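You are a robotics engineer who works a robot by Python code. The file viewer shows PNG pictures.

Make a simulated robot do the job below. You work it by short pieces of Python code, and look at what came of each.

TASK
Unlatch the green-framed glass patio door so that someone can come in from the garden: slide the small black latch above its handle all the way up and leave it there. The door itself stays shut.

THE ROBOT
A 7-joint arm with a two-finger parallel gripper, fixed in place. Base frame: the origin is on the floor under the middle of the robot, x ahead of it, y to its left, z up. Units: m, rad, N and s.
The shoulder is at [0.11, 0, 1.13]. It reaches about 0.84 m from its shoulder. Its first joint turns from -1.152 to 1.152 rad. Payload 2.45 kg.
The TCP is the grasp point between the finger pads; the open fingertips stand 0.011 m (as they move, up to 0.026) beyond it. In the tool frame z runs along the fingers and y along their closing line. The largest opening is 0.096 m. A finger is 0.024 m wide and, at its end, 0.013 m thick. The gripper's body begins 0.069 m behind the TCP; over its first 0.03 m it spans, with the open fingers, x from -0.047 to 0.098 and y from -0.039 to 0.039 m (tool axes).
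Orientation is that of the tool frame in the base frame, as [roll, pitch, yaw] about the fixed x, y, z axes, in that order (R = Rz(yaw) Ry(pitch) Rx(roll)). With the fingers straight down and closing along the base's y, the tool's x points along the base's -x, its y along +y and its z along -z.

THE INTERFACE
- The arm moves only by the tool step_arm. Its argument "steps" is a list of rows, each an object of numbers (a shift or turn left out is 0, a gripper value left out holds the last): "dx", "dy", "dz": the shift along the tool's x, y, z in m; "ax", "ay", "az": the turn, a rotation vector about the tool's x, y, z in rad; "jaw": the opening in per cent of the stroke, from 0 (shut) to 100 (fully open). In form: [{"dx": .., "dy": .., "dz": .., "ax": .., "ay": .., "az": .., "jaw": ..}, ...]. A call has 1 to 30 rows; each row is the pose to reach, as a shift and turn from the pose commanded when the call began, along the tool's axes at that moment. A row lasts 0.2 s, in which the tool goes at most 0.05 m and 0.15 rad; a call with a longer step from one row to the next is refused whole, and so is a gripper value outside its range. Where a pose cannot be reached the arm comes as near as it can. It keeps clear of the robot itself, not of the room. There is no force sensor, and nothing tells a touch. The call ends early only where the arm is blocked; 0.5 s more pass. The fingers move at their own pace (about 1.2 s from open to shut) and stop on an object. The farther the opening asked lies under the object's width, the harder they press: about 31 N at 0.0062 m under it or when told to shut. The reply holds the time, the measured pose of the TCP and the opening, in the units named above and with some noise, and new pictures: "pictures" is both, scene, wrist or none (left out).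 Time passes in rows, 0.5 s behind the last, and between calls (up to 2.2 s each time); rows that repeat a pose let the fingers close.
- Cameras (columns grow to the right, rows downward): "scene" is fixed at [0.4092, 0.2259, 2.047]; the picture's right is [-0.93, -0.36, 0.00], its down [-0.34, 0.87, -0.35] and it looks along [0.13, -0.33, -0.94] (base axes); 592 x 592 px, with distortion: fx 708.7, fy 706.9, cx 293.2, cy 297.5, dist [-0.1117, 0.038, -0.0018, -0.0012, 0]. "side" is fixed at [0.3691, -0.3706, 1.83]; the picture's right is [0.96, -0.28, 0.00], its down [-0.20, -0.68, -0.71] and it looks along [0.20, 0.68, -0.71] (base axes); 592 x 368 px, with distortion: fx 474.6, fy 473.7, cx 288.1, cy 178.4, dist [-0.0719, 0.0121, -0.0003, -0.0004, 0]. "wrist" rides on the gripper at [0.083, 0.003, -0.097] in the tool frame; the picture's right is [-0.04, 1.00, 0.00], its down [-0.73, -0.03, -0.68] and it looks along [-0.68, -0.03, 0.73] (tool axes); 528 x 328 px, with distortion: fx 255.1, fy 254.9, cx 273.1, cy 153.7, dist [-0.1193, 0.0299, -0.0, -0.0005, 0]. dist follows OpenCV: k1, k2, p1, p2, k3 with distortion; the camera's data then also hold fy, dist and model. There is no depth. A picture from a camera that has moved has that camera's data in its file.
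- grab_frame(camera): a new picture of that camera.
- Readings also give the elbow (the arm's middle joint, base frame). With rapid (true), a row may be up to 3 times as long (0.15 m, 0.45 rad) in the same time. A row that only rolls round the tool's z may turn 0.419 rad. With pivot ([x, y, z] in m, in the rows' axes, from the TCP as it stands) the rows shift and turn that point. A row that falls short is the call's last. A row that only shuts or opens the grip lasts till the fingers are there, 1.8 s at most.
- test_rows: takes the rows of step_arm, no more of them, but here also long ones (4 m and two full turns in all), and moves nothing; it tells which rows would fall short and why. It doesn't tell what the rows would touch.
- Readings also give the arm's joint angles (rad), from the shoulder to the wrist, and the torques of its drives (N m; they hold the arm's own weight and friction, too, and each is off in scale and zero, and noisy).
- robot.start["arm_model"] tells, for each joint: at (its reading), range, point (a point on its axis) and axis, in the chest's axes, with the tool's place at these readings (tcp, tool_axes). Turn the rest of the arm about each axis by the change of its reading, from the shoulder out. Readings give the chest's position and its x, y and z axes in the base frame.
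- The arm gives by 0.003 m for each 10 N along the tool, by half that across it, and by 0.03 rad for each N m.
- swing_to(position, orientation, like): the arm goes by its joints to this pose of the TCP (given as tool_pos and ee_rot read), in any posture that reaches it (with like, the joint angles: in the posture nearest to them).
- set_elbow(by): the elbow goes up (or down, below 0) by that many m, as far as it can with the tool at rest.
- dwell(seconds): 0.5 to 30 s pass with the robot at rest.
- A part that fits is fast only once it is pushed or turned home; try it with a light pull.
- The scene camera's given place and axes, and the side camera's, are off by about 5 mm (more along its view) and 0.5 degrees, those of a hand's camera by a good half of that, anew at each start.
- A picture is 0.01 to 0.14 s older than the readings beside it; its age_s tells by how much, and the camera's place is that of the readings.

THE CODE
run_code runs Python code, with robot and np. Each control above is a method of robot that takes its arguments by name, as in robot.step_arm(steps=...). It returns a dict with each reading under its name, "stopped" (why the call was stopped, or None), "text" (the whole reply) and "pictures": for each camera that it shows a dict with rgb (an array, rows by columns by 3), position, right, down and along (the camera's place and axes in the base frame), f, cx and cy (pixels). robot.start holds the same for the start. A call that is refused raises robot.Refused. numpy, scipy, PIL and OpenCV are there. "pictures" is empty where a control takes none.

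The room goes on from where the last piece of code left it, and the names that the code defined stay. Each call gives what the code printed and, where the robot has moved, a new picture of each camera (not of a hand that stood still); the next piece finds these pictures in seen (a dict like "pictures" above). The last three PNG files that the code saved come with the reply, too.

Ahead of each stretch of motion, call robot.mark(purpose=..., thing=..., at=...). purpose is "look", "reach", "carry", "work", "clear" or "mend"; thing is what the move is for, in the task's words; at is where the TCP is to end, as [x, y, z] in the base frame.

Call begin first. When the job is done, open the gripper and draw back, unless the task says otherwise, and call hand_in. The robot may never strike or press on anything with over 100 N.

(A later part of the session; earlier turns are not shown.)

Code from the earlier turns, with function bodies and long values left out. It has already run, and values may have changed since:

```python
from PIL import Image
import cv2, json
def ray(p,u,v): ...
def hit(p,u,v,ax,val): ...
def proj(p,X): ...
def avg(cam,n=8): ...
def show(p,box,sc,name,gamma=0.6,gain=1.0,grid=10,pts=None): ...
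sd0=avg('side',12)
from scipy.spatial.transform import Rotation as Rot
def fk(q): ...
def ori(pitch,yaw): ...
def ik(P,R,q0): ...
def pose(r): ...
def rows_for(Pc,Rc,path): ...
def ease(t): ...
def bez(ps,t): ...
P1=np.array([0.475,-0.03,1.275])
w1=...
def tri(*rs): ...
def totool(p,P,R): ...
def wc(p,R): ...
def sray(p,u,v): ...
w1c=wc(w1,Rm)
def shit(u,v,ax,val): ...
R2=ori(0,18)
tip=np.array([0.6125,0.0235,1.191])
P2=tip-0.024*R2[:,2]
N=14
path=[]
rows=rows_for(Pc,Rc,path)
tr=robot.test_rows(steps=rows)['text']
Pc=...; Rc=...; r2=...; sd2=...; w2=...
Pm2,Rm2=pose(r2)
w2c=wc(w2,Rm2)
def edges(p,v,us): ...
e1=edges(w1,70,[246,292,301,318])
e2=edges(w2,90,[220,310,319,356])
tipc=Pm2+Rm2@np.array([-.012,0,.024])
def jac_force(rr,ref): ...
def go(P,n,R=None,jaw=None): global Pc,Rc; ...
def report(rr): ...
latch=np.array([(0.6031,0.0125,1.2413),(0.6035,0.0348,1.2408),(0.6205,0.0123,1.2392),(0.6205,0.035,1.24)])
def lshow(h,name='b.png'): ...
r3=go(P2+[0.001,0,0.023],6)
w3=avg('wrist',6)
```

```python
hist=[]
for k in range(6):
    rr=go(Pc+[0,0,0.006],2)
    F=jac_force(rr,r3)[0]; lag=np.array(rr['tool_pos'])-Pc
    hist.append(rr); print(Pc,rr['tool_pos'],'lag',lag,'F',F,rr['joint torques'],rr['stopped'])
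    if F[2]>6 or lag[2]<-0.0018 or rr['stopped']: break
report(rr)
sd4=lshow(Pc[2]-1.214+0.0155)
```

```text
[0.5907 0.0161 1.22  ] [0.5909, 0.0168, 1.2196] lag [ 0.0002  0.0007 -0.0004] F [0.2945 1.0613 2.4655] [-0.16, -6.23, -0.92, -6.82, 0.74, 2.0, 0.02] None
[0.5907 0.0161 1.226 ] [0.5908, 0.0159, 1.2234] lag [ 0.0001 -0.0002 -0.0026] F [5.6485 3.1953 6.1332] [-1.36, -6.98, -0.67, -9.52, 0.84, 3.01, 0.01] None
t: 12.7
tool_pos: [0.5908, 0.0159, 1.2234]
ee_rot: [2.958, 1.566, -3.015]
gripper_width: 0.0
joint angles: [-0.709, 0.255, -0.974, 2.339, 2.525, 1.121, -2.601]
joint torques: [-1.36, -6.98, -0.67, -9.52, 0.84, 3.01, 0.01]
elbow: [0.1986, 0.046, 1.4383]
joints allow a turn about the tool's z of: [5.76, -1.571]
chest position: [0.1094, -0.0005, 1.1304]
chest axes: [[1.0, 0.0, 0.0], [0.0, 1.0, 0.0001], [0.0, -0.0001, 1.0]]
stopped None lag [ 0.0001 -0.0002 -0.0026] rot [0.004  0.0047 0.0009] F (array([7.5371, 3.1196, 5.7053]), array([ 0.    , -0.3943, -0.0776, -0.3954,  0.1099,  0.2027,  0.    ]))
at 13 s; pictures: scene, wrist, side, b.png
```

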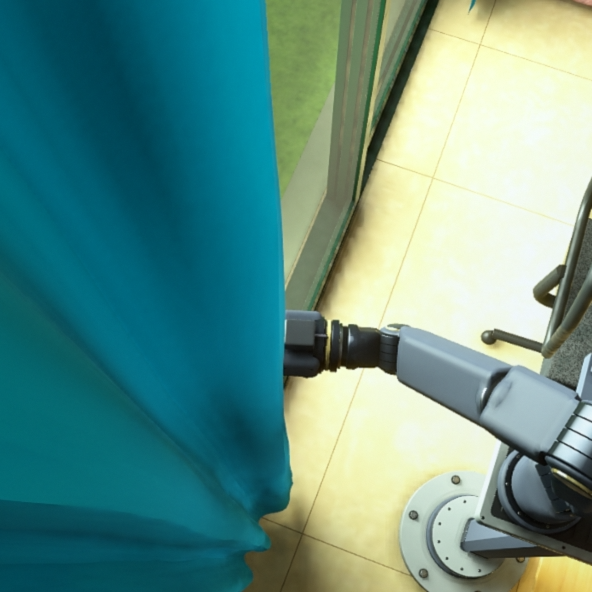

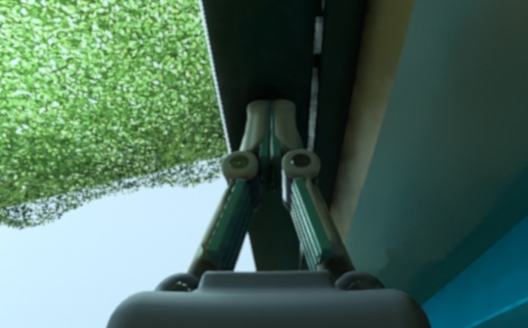

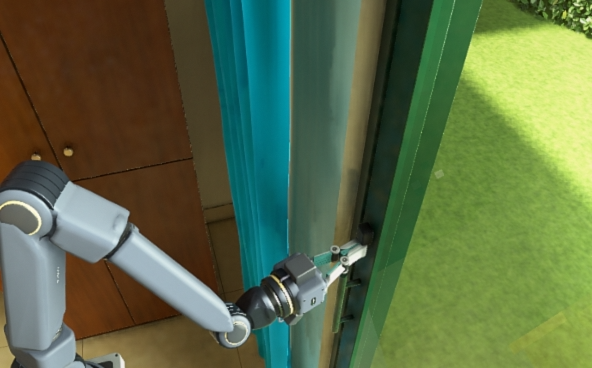

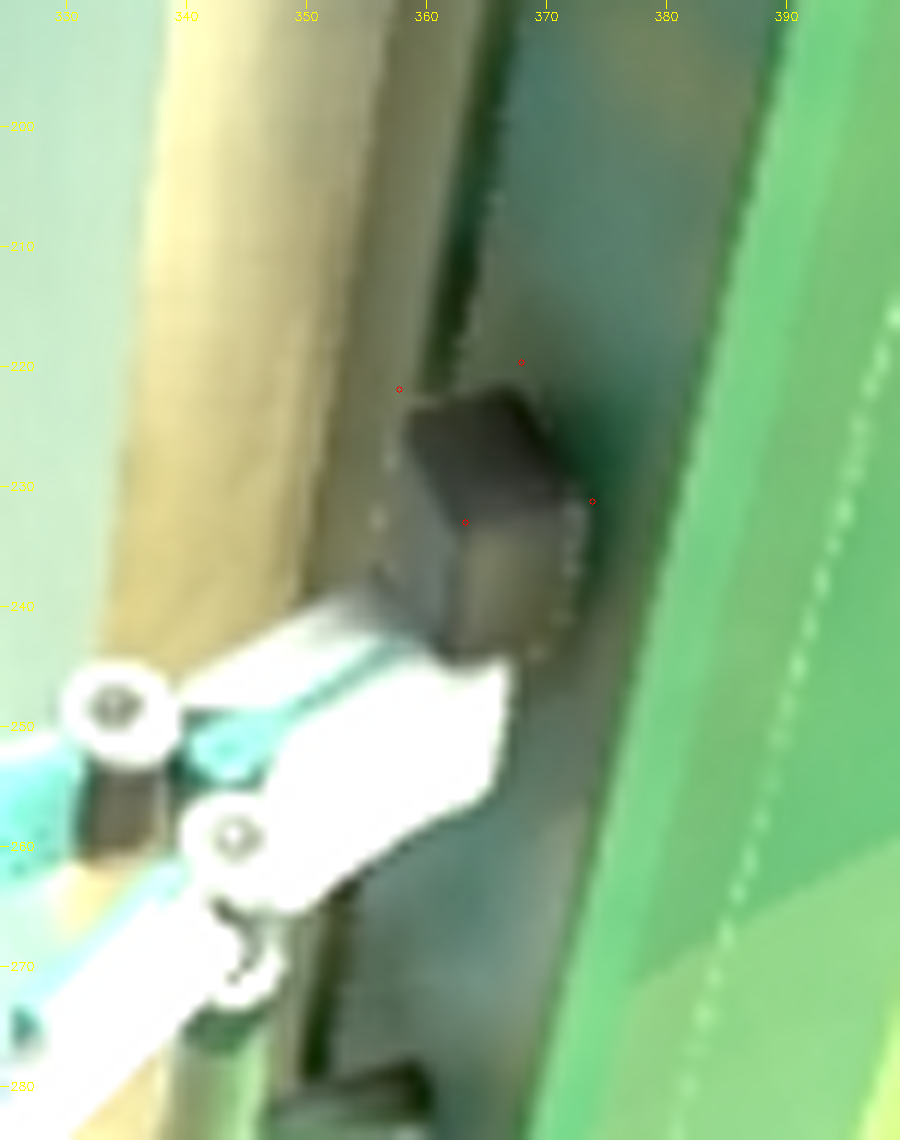

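```python
r5=go(Pc+[0,0,0.003],2); report(r5)
sd5=lshow(0.025)
def shift(a,b,box=(356,218,377,240)):
    x0,y0,x1,y1=box
    A=a['rgb'].mean(2).astype(np.float32);B=b['rgb'].mean(2).astype(np.float32)
    best=[]
    for dv in np.arange(-14,3,0.1):
        M=np.float32([[1,0,-0.19*dv],[0,1,dv]]); Aw=cv2.warpAffine(A,M,A.shape[::-1],flags=cv2.INTER_CUBIC)
        best.append((np.corrcoef(Aw[y0:y1,x0:x1].ravel(),B[y0:y1,x0:x1].ravel())[0,1],dv))
    return max(best)
print('px shift 4->5',shift(sd4,sd5),'0->5',shift(sd0,sd5),'px per mm',(proj(sd0,latch[0]+[0,0,.025])-proj(sd0,latch[0]))/25)
```

```text
t: 13.3
tool_pos: [0.5907, 0.0158, 1.2237]
ee_rot: [3.101, 1.554, -2.872]
gripper_width: 0.0
joint angles: [-0.712, 0.244, -0.976, 2.335, 2.513, 1.101, -2.597]
joint torques: [-1.34, -9.94, -1.15, -15.67, 2.03, 5.37, 0.06]
elbow: [0.1961, 0.0432, 1.4402]
joints allow a turn about the tool's z of: [5.76, -1.571]
chest position: [0.1095, -0.0004, 1.1304]
chest axes: [[1.0, 0.0, -0.0001], [0.0, 1.0, 0.0], [0.0001, 0.0, 1.0]]
stopped None lag [ 0.     -0.0003 -0.0053] rot [0.004  0.0168 0.0007] F (array([17.2687,  3.9518, 15.8013]), array([ 0.    , -0.3933, -0.0747, -0.3982,  0.1095,  0.2022,  0.    ]))
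px shift 4->5 (np.float64(0.9984619525662395), np.float64(-4.973799150320701e-14)) 0->5 (np.float64(0.9139494610535888), np.float64(-10.100000000000014)) px per mm [[ 0.077  -0.4005]]
at 13 s; pictures: scene, wrist, side, b.png
```

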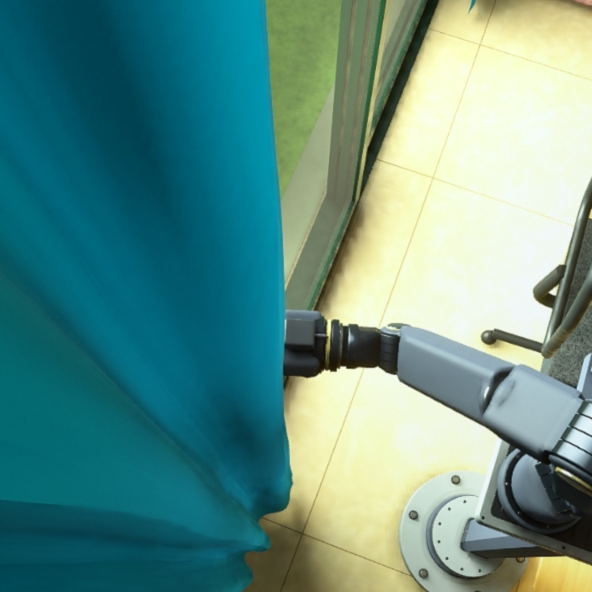

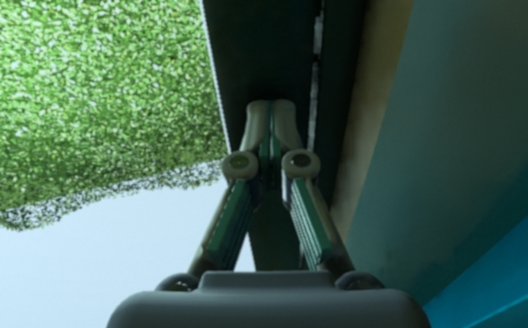

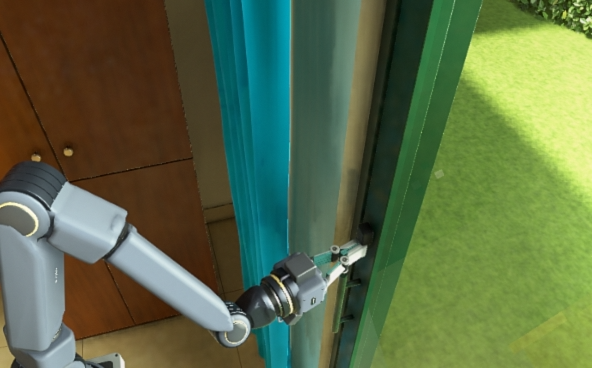

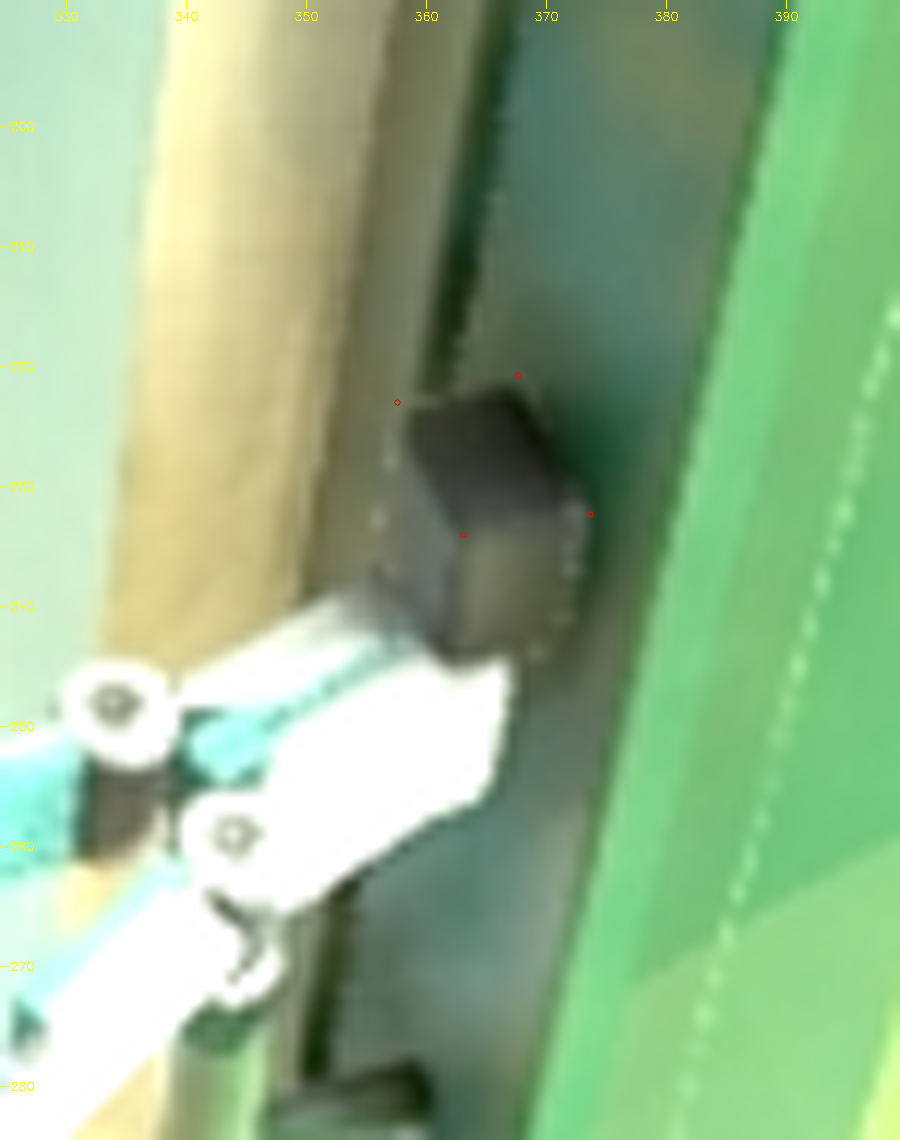

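```python
Pe=np.array([0.48,-0.05,1.265]); N=14; path=[]
Pa=Pc.copy(); Pb=Pa+[0,0,-0.010]
path.append((Pa+[0,0,-0.006],R2,0))
for i in range(1,N+1):
    t=ease(i/N)
    P=bez([Pb,Pb-0.05*R2[:,2]+[0,0,-0.004],(0.52,-0.025,1.235),Pe],t)
    path.append((P,ori(12*t*t,18+2*t),0 if i<6 else min(100,(i-5)*100/8)))
q=np.array(r5['joint angles'])
for P,R,j in path:
    q,e=ik(P,R,q); print(P,j,q,round(e,3))
rows=rows_for(Pc,Rc,path)
print(robot.test_rows(steps=rows)['text'])
```

```text
[0.5907 0.0161 1.223 ] 0 [-0.6997  0.2616 -0.972   2.3385  2.5216  1.1371 -2.596 ] 0.0
[0.5886 0.0154 1.2188] 0 [-0.6927  0.2722 -0.9705  2.3497  2.5244  1.1579 -2.5994] 0.0
[0.583  0.0134 1.2186] 0 [-0.6928  0.2559 -0.9775  2.3671  2.5122  1.162  -2.6082] 0.0
[0.5748 0.0102 1.2186] 0 [-0.6929  0.2287 -0.9887  2.391   2.4903  1.163  -2.6202] 0.0
[0.565  0.0058 1.2193] 0 [-0.6928  0.1889 -1.0038  2.4167  2.4573  1.154  -2.6332] 0.0
[0.5543 0.0002 1.2213] 0 [-0.6925  0.134  -1.0207  2.4401  2.4123  1.1274 -2.6458] 0.0
[ 0.5434 -0.0062  1.2246] 12.5 [-0.6903  0.0611 -1.0345  2.458   2.3559  1.0758 -2.6566] 0.0
[ 0.5325 -0.0134  1.2292] 25.0 [-0.6809 -0.0295 -1.0362  2.4682  2.2899  0.9961 -2.6615] 0.0
[ 0.5219 -0.0208  1.2351] 37.5 [-0.6594 -0.1297 -1.0201  2.4699  2.2144  0.8946 -2.6507] 0.0
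[ 0.5117 -0.0282  1.2417] 50.0 [-0.6302 -0.227  -0.992   2.4635  2.1262  0.7854 -2.6129] 0.0
[ 0.5021 -0.0351  1.2484] 62.5 [-0.6027 -0.3141 -0.962   2.4508  2.0219  0.6816 -2.544 ] 0.0
[ 0.4935 -0.0411  1.2548] 75.0 [-0.5811 -0.3864 -0.9351  2.4347  1.903   0.5936 -2.4481] 0.0
[ 0.4865 -0.0458  1.2601] 87.5 [-0.5616 -0.4385 -0.9112  2.4188  1.7817  0.5324 -2.3395] 0.0
[ 0.4817 -0.0489  1.2637] 100 [-0.5433 -0.4674 -0.8921  2.4069  1.6865  0.5018 -2.2491] 0.0
[ 0.48  -0.05   1.265] 100 [-0.5356 -0.4767 -0.8847  2.4023  1.6495  0.4931 -2.2132] 0.0
every row is in reach
at 13 s; pictures: scene, wrist, side
```

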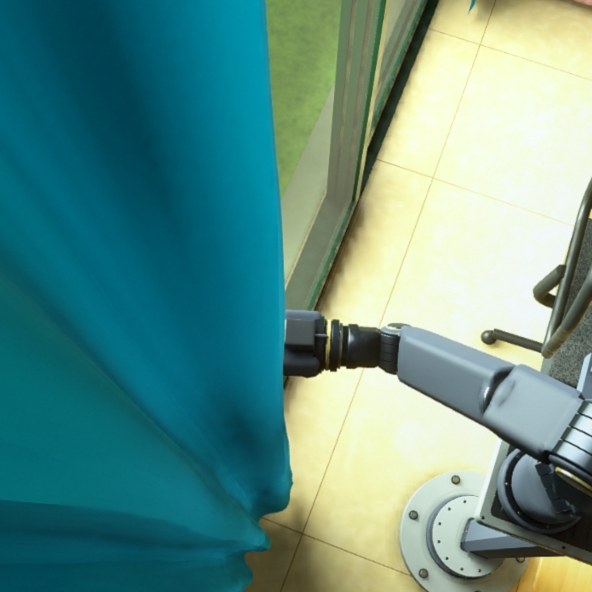

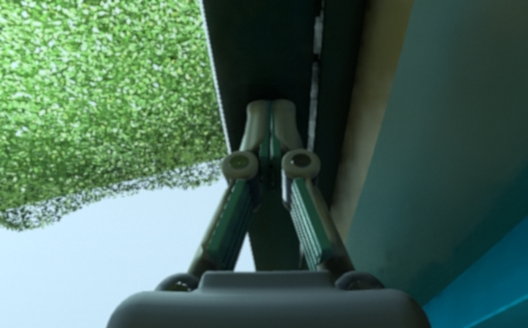

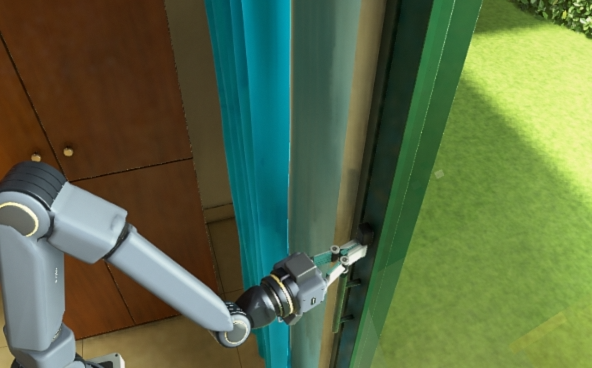

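```python
robot.mark(purpose='clear',thing='small black latch, left up',at=Pe.tolist())
r6=robot.step_arm(steps=rows); print(r6['text'],r6['stopped'])
Pc,Rc=Pe,path[-1][1]
sd6=lshow(0.025)
print('px shift 5->6',shift(sd5,sd6),'0->6',shift(sd0,sd6))
w6=avg('wrist',6); w6c=wc(w6,pose(r6)[1])
cor=np.array([(0.6035,y,z+0.025) for y in (0.0126,0.035) for z in (1.2104,1.241)])
show(w6,(230,0,380,110),9,'a.png',gamma=0.7,gain=1.8,pts=proj(w6c,cor))
d=np.abs(sd6['rgb']-sd0['rgb']).mean(2)
Image.fromarray(np.clip(d*6,0,255).astype(np.uint8)).resize((1184,736)).save('c.png')
```

```text
t: 16.6
tool_pos: [0.4825, -0.0514, 1.2646]
ee_rot: [-3.13, 1.359, -2.786]
gripper_width: 0.096
joint angles: [-0.595, -0.51, -0.913, 2.4, 1.649, 0.44, -2.225]
joint torques: [-0.04, -0.56, 1.51, -7.38, 0.43, 1.03, 0.08]
elbow: [0.0025, -0.0974, 1.4214]
joints allow a turn about the tool's z of: [3.665, -0.698]
chest position: [0.1094, -0.0004, 1.1304]
chest axes: [[1.0, 0.0, 0.0], [0.0, 1.0, 0.0], [0.0, 0.0, 1.0]] None
px shift 5->6 (np.float64(0.9717269909649534), np.float64(-4.973799150320701e-14)) 0->6 (np.float64(0.944786969011591), np.float64(-10.200000000000014))
at 17 s; pictures: scene, wrist, side, b.png, a.png, c.png
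```

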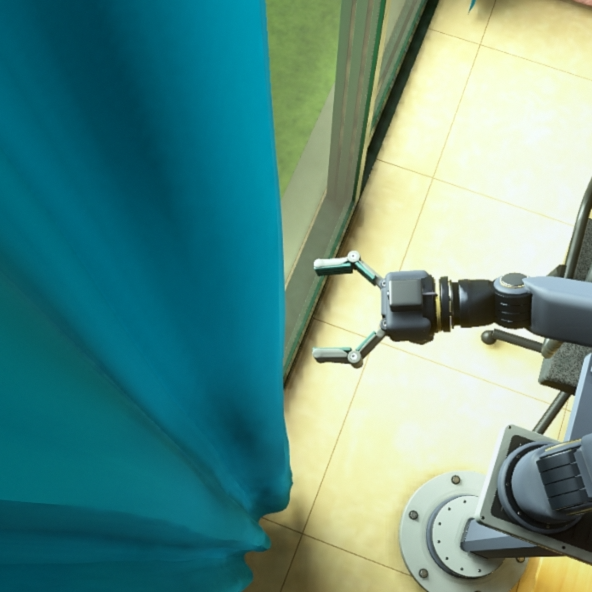

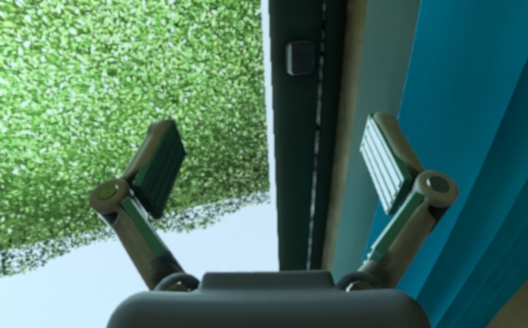

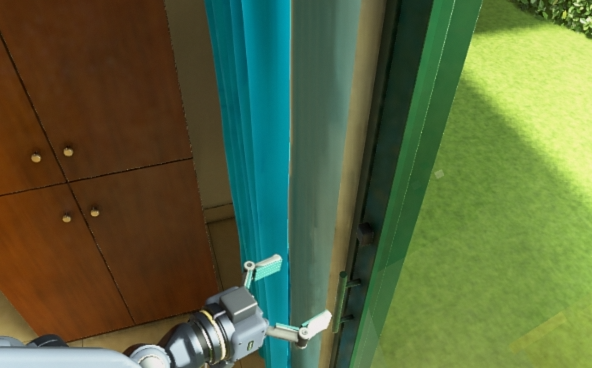

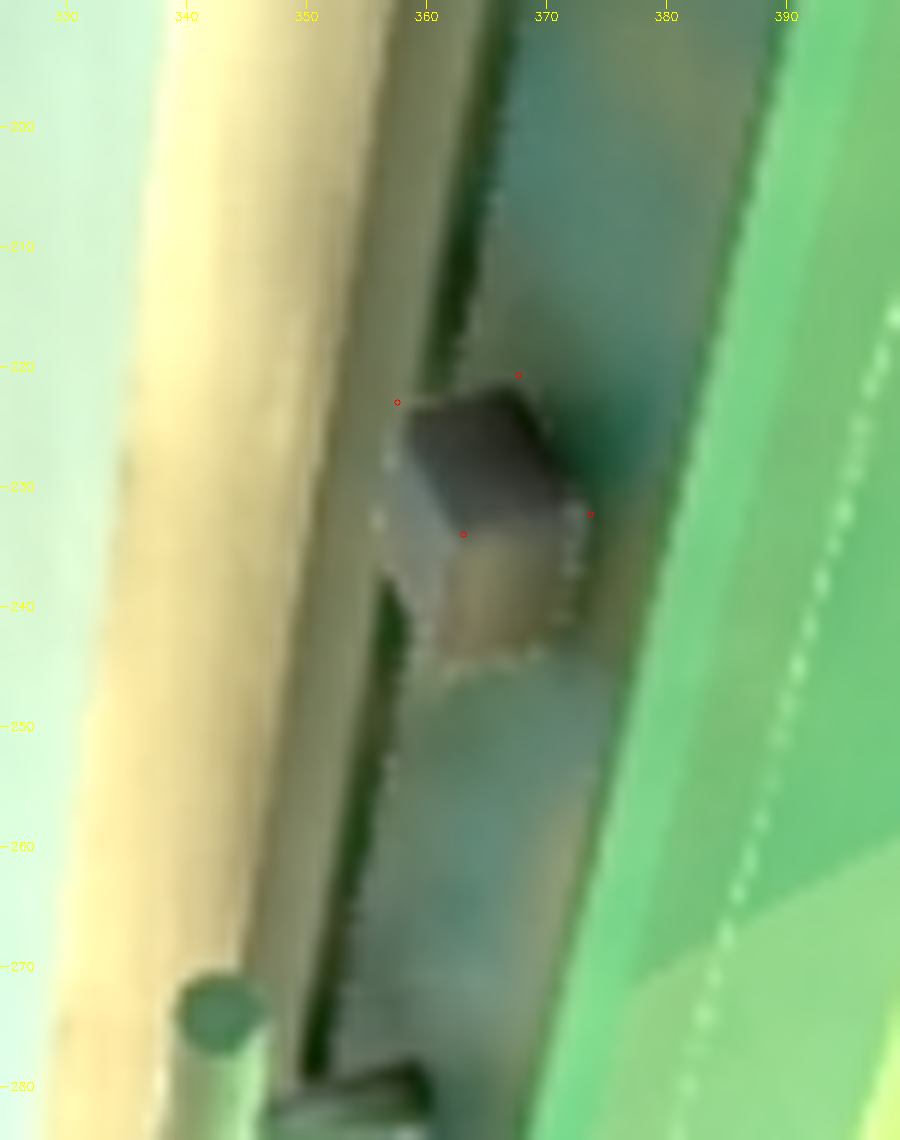

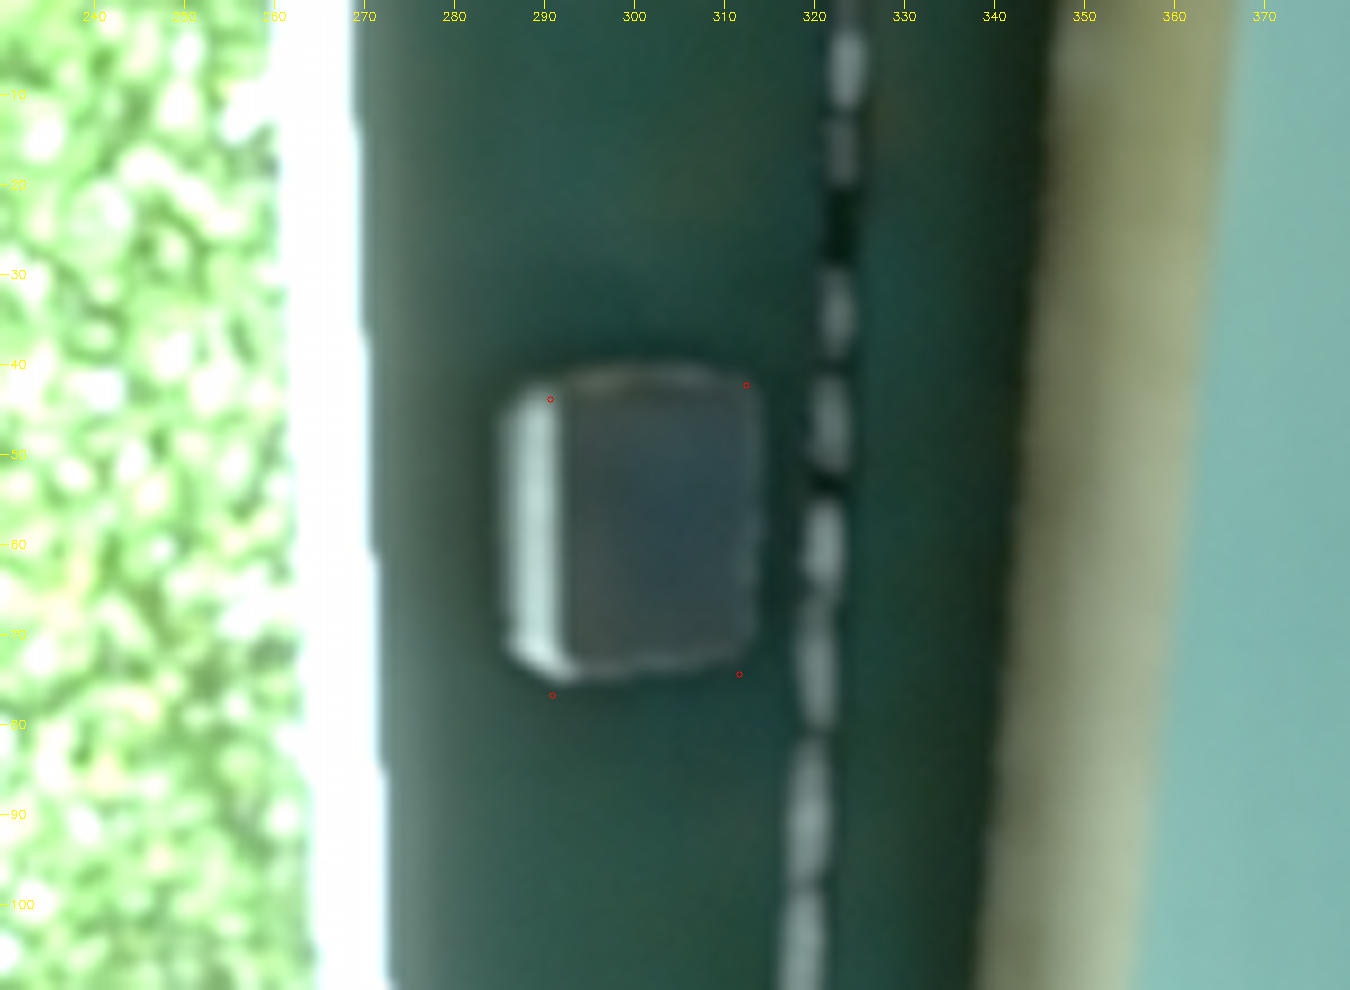

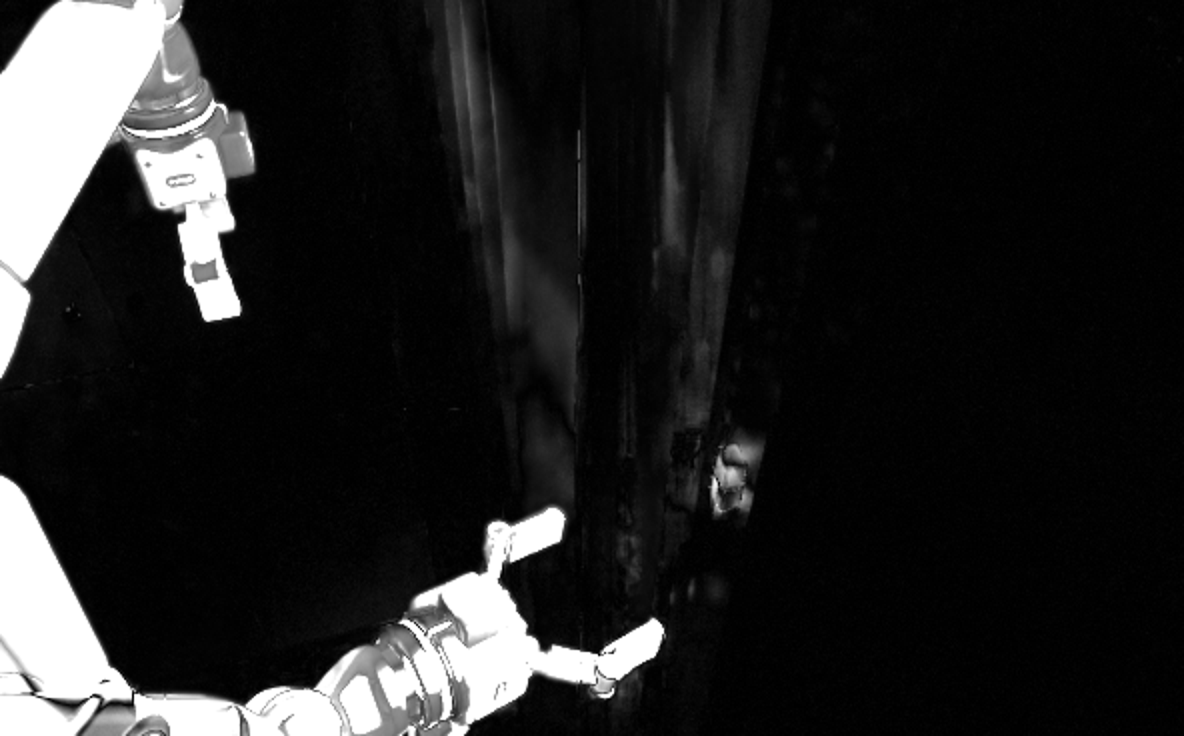

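Request:
hand_in()

```text
Handed in.
```

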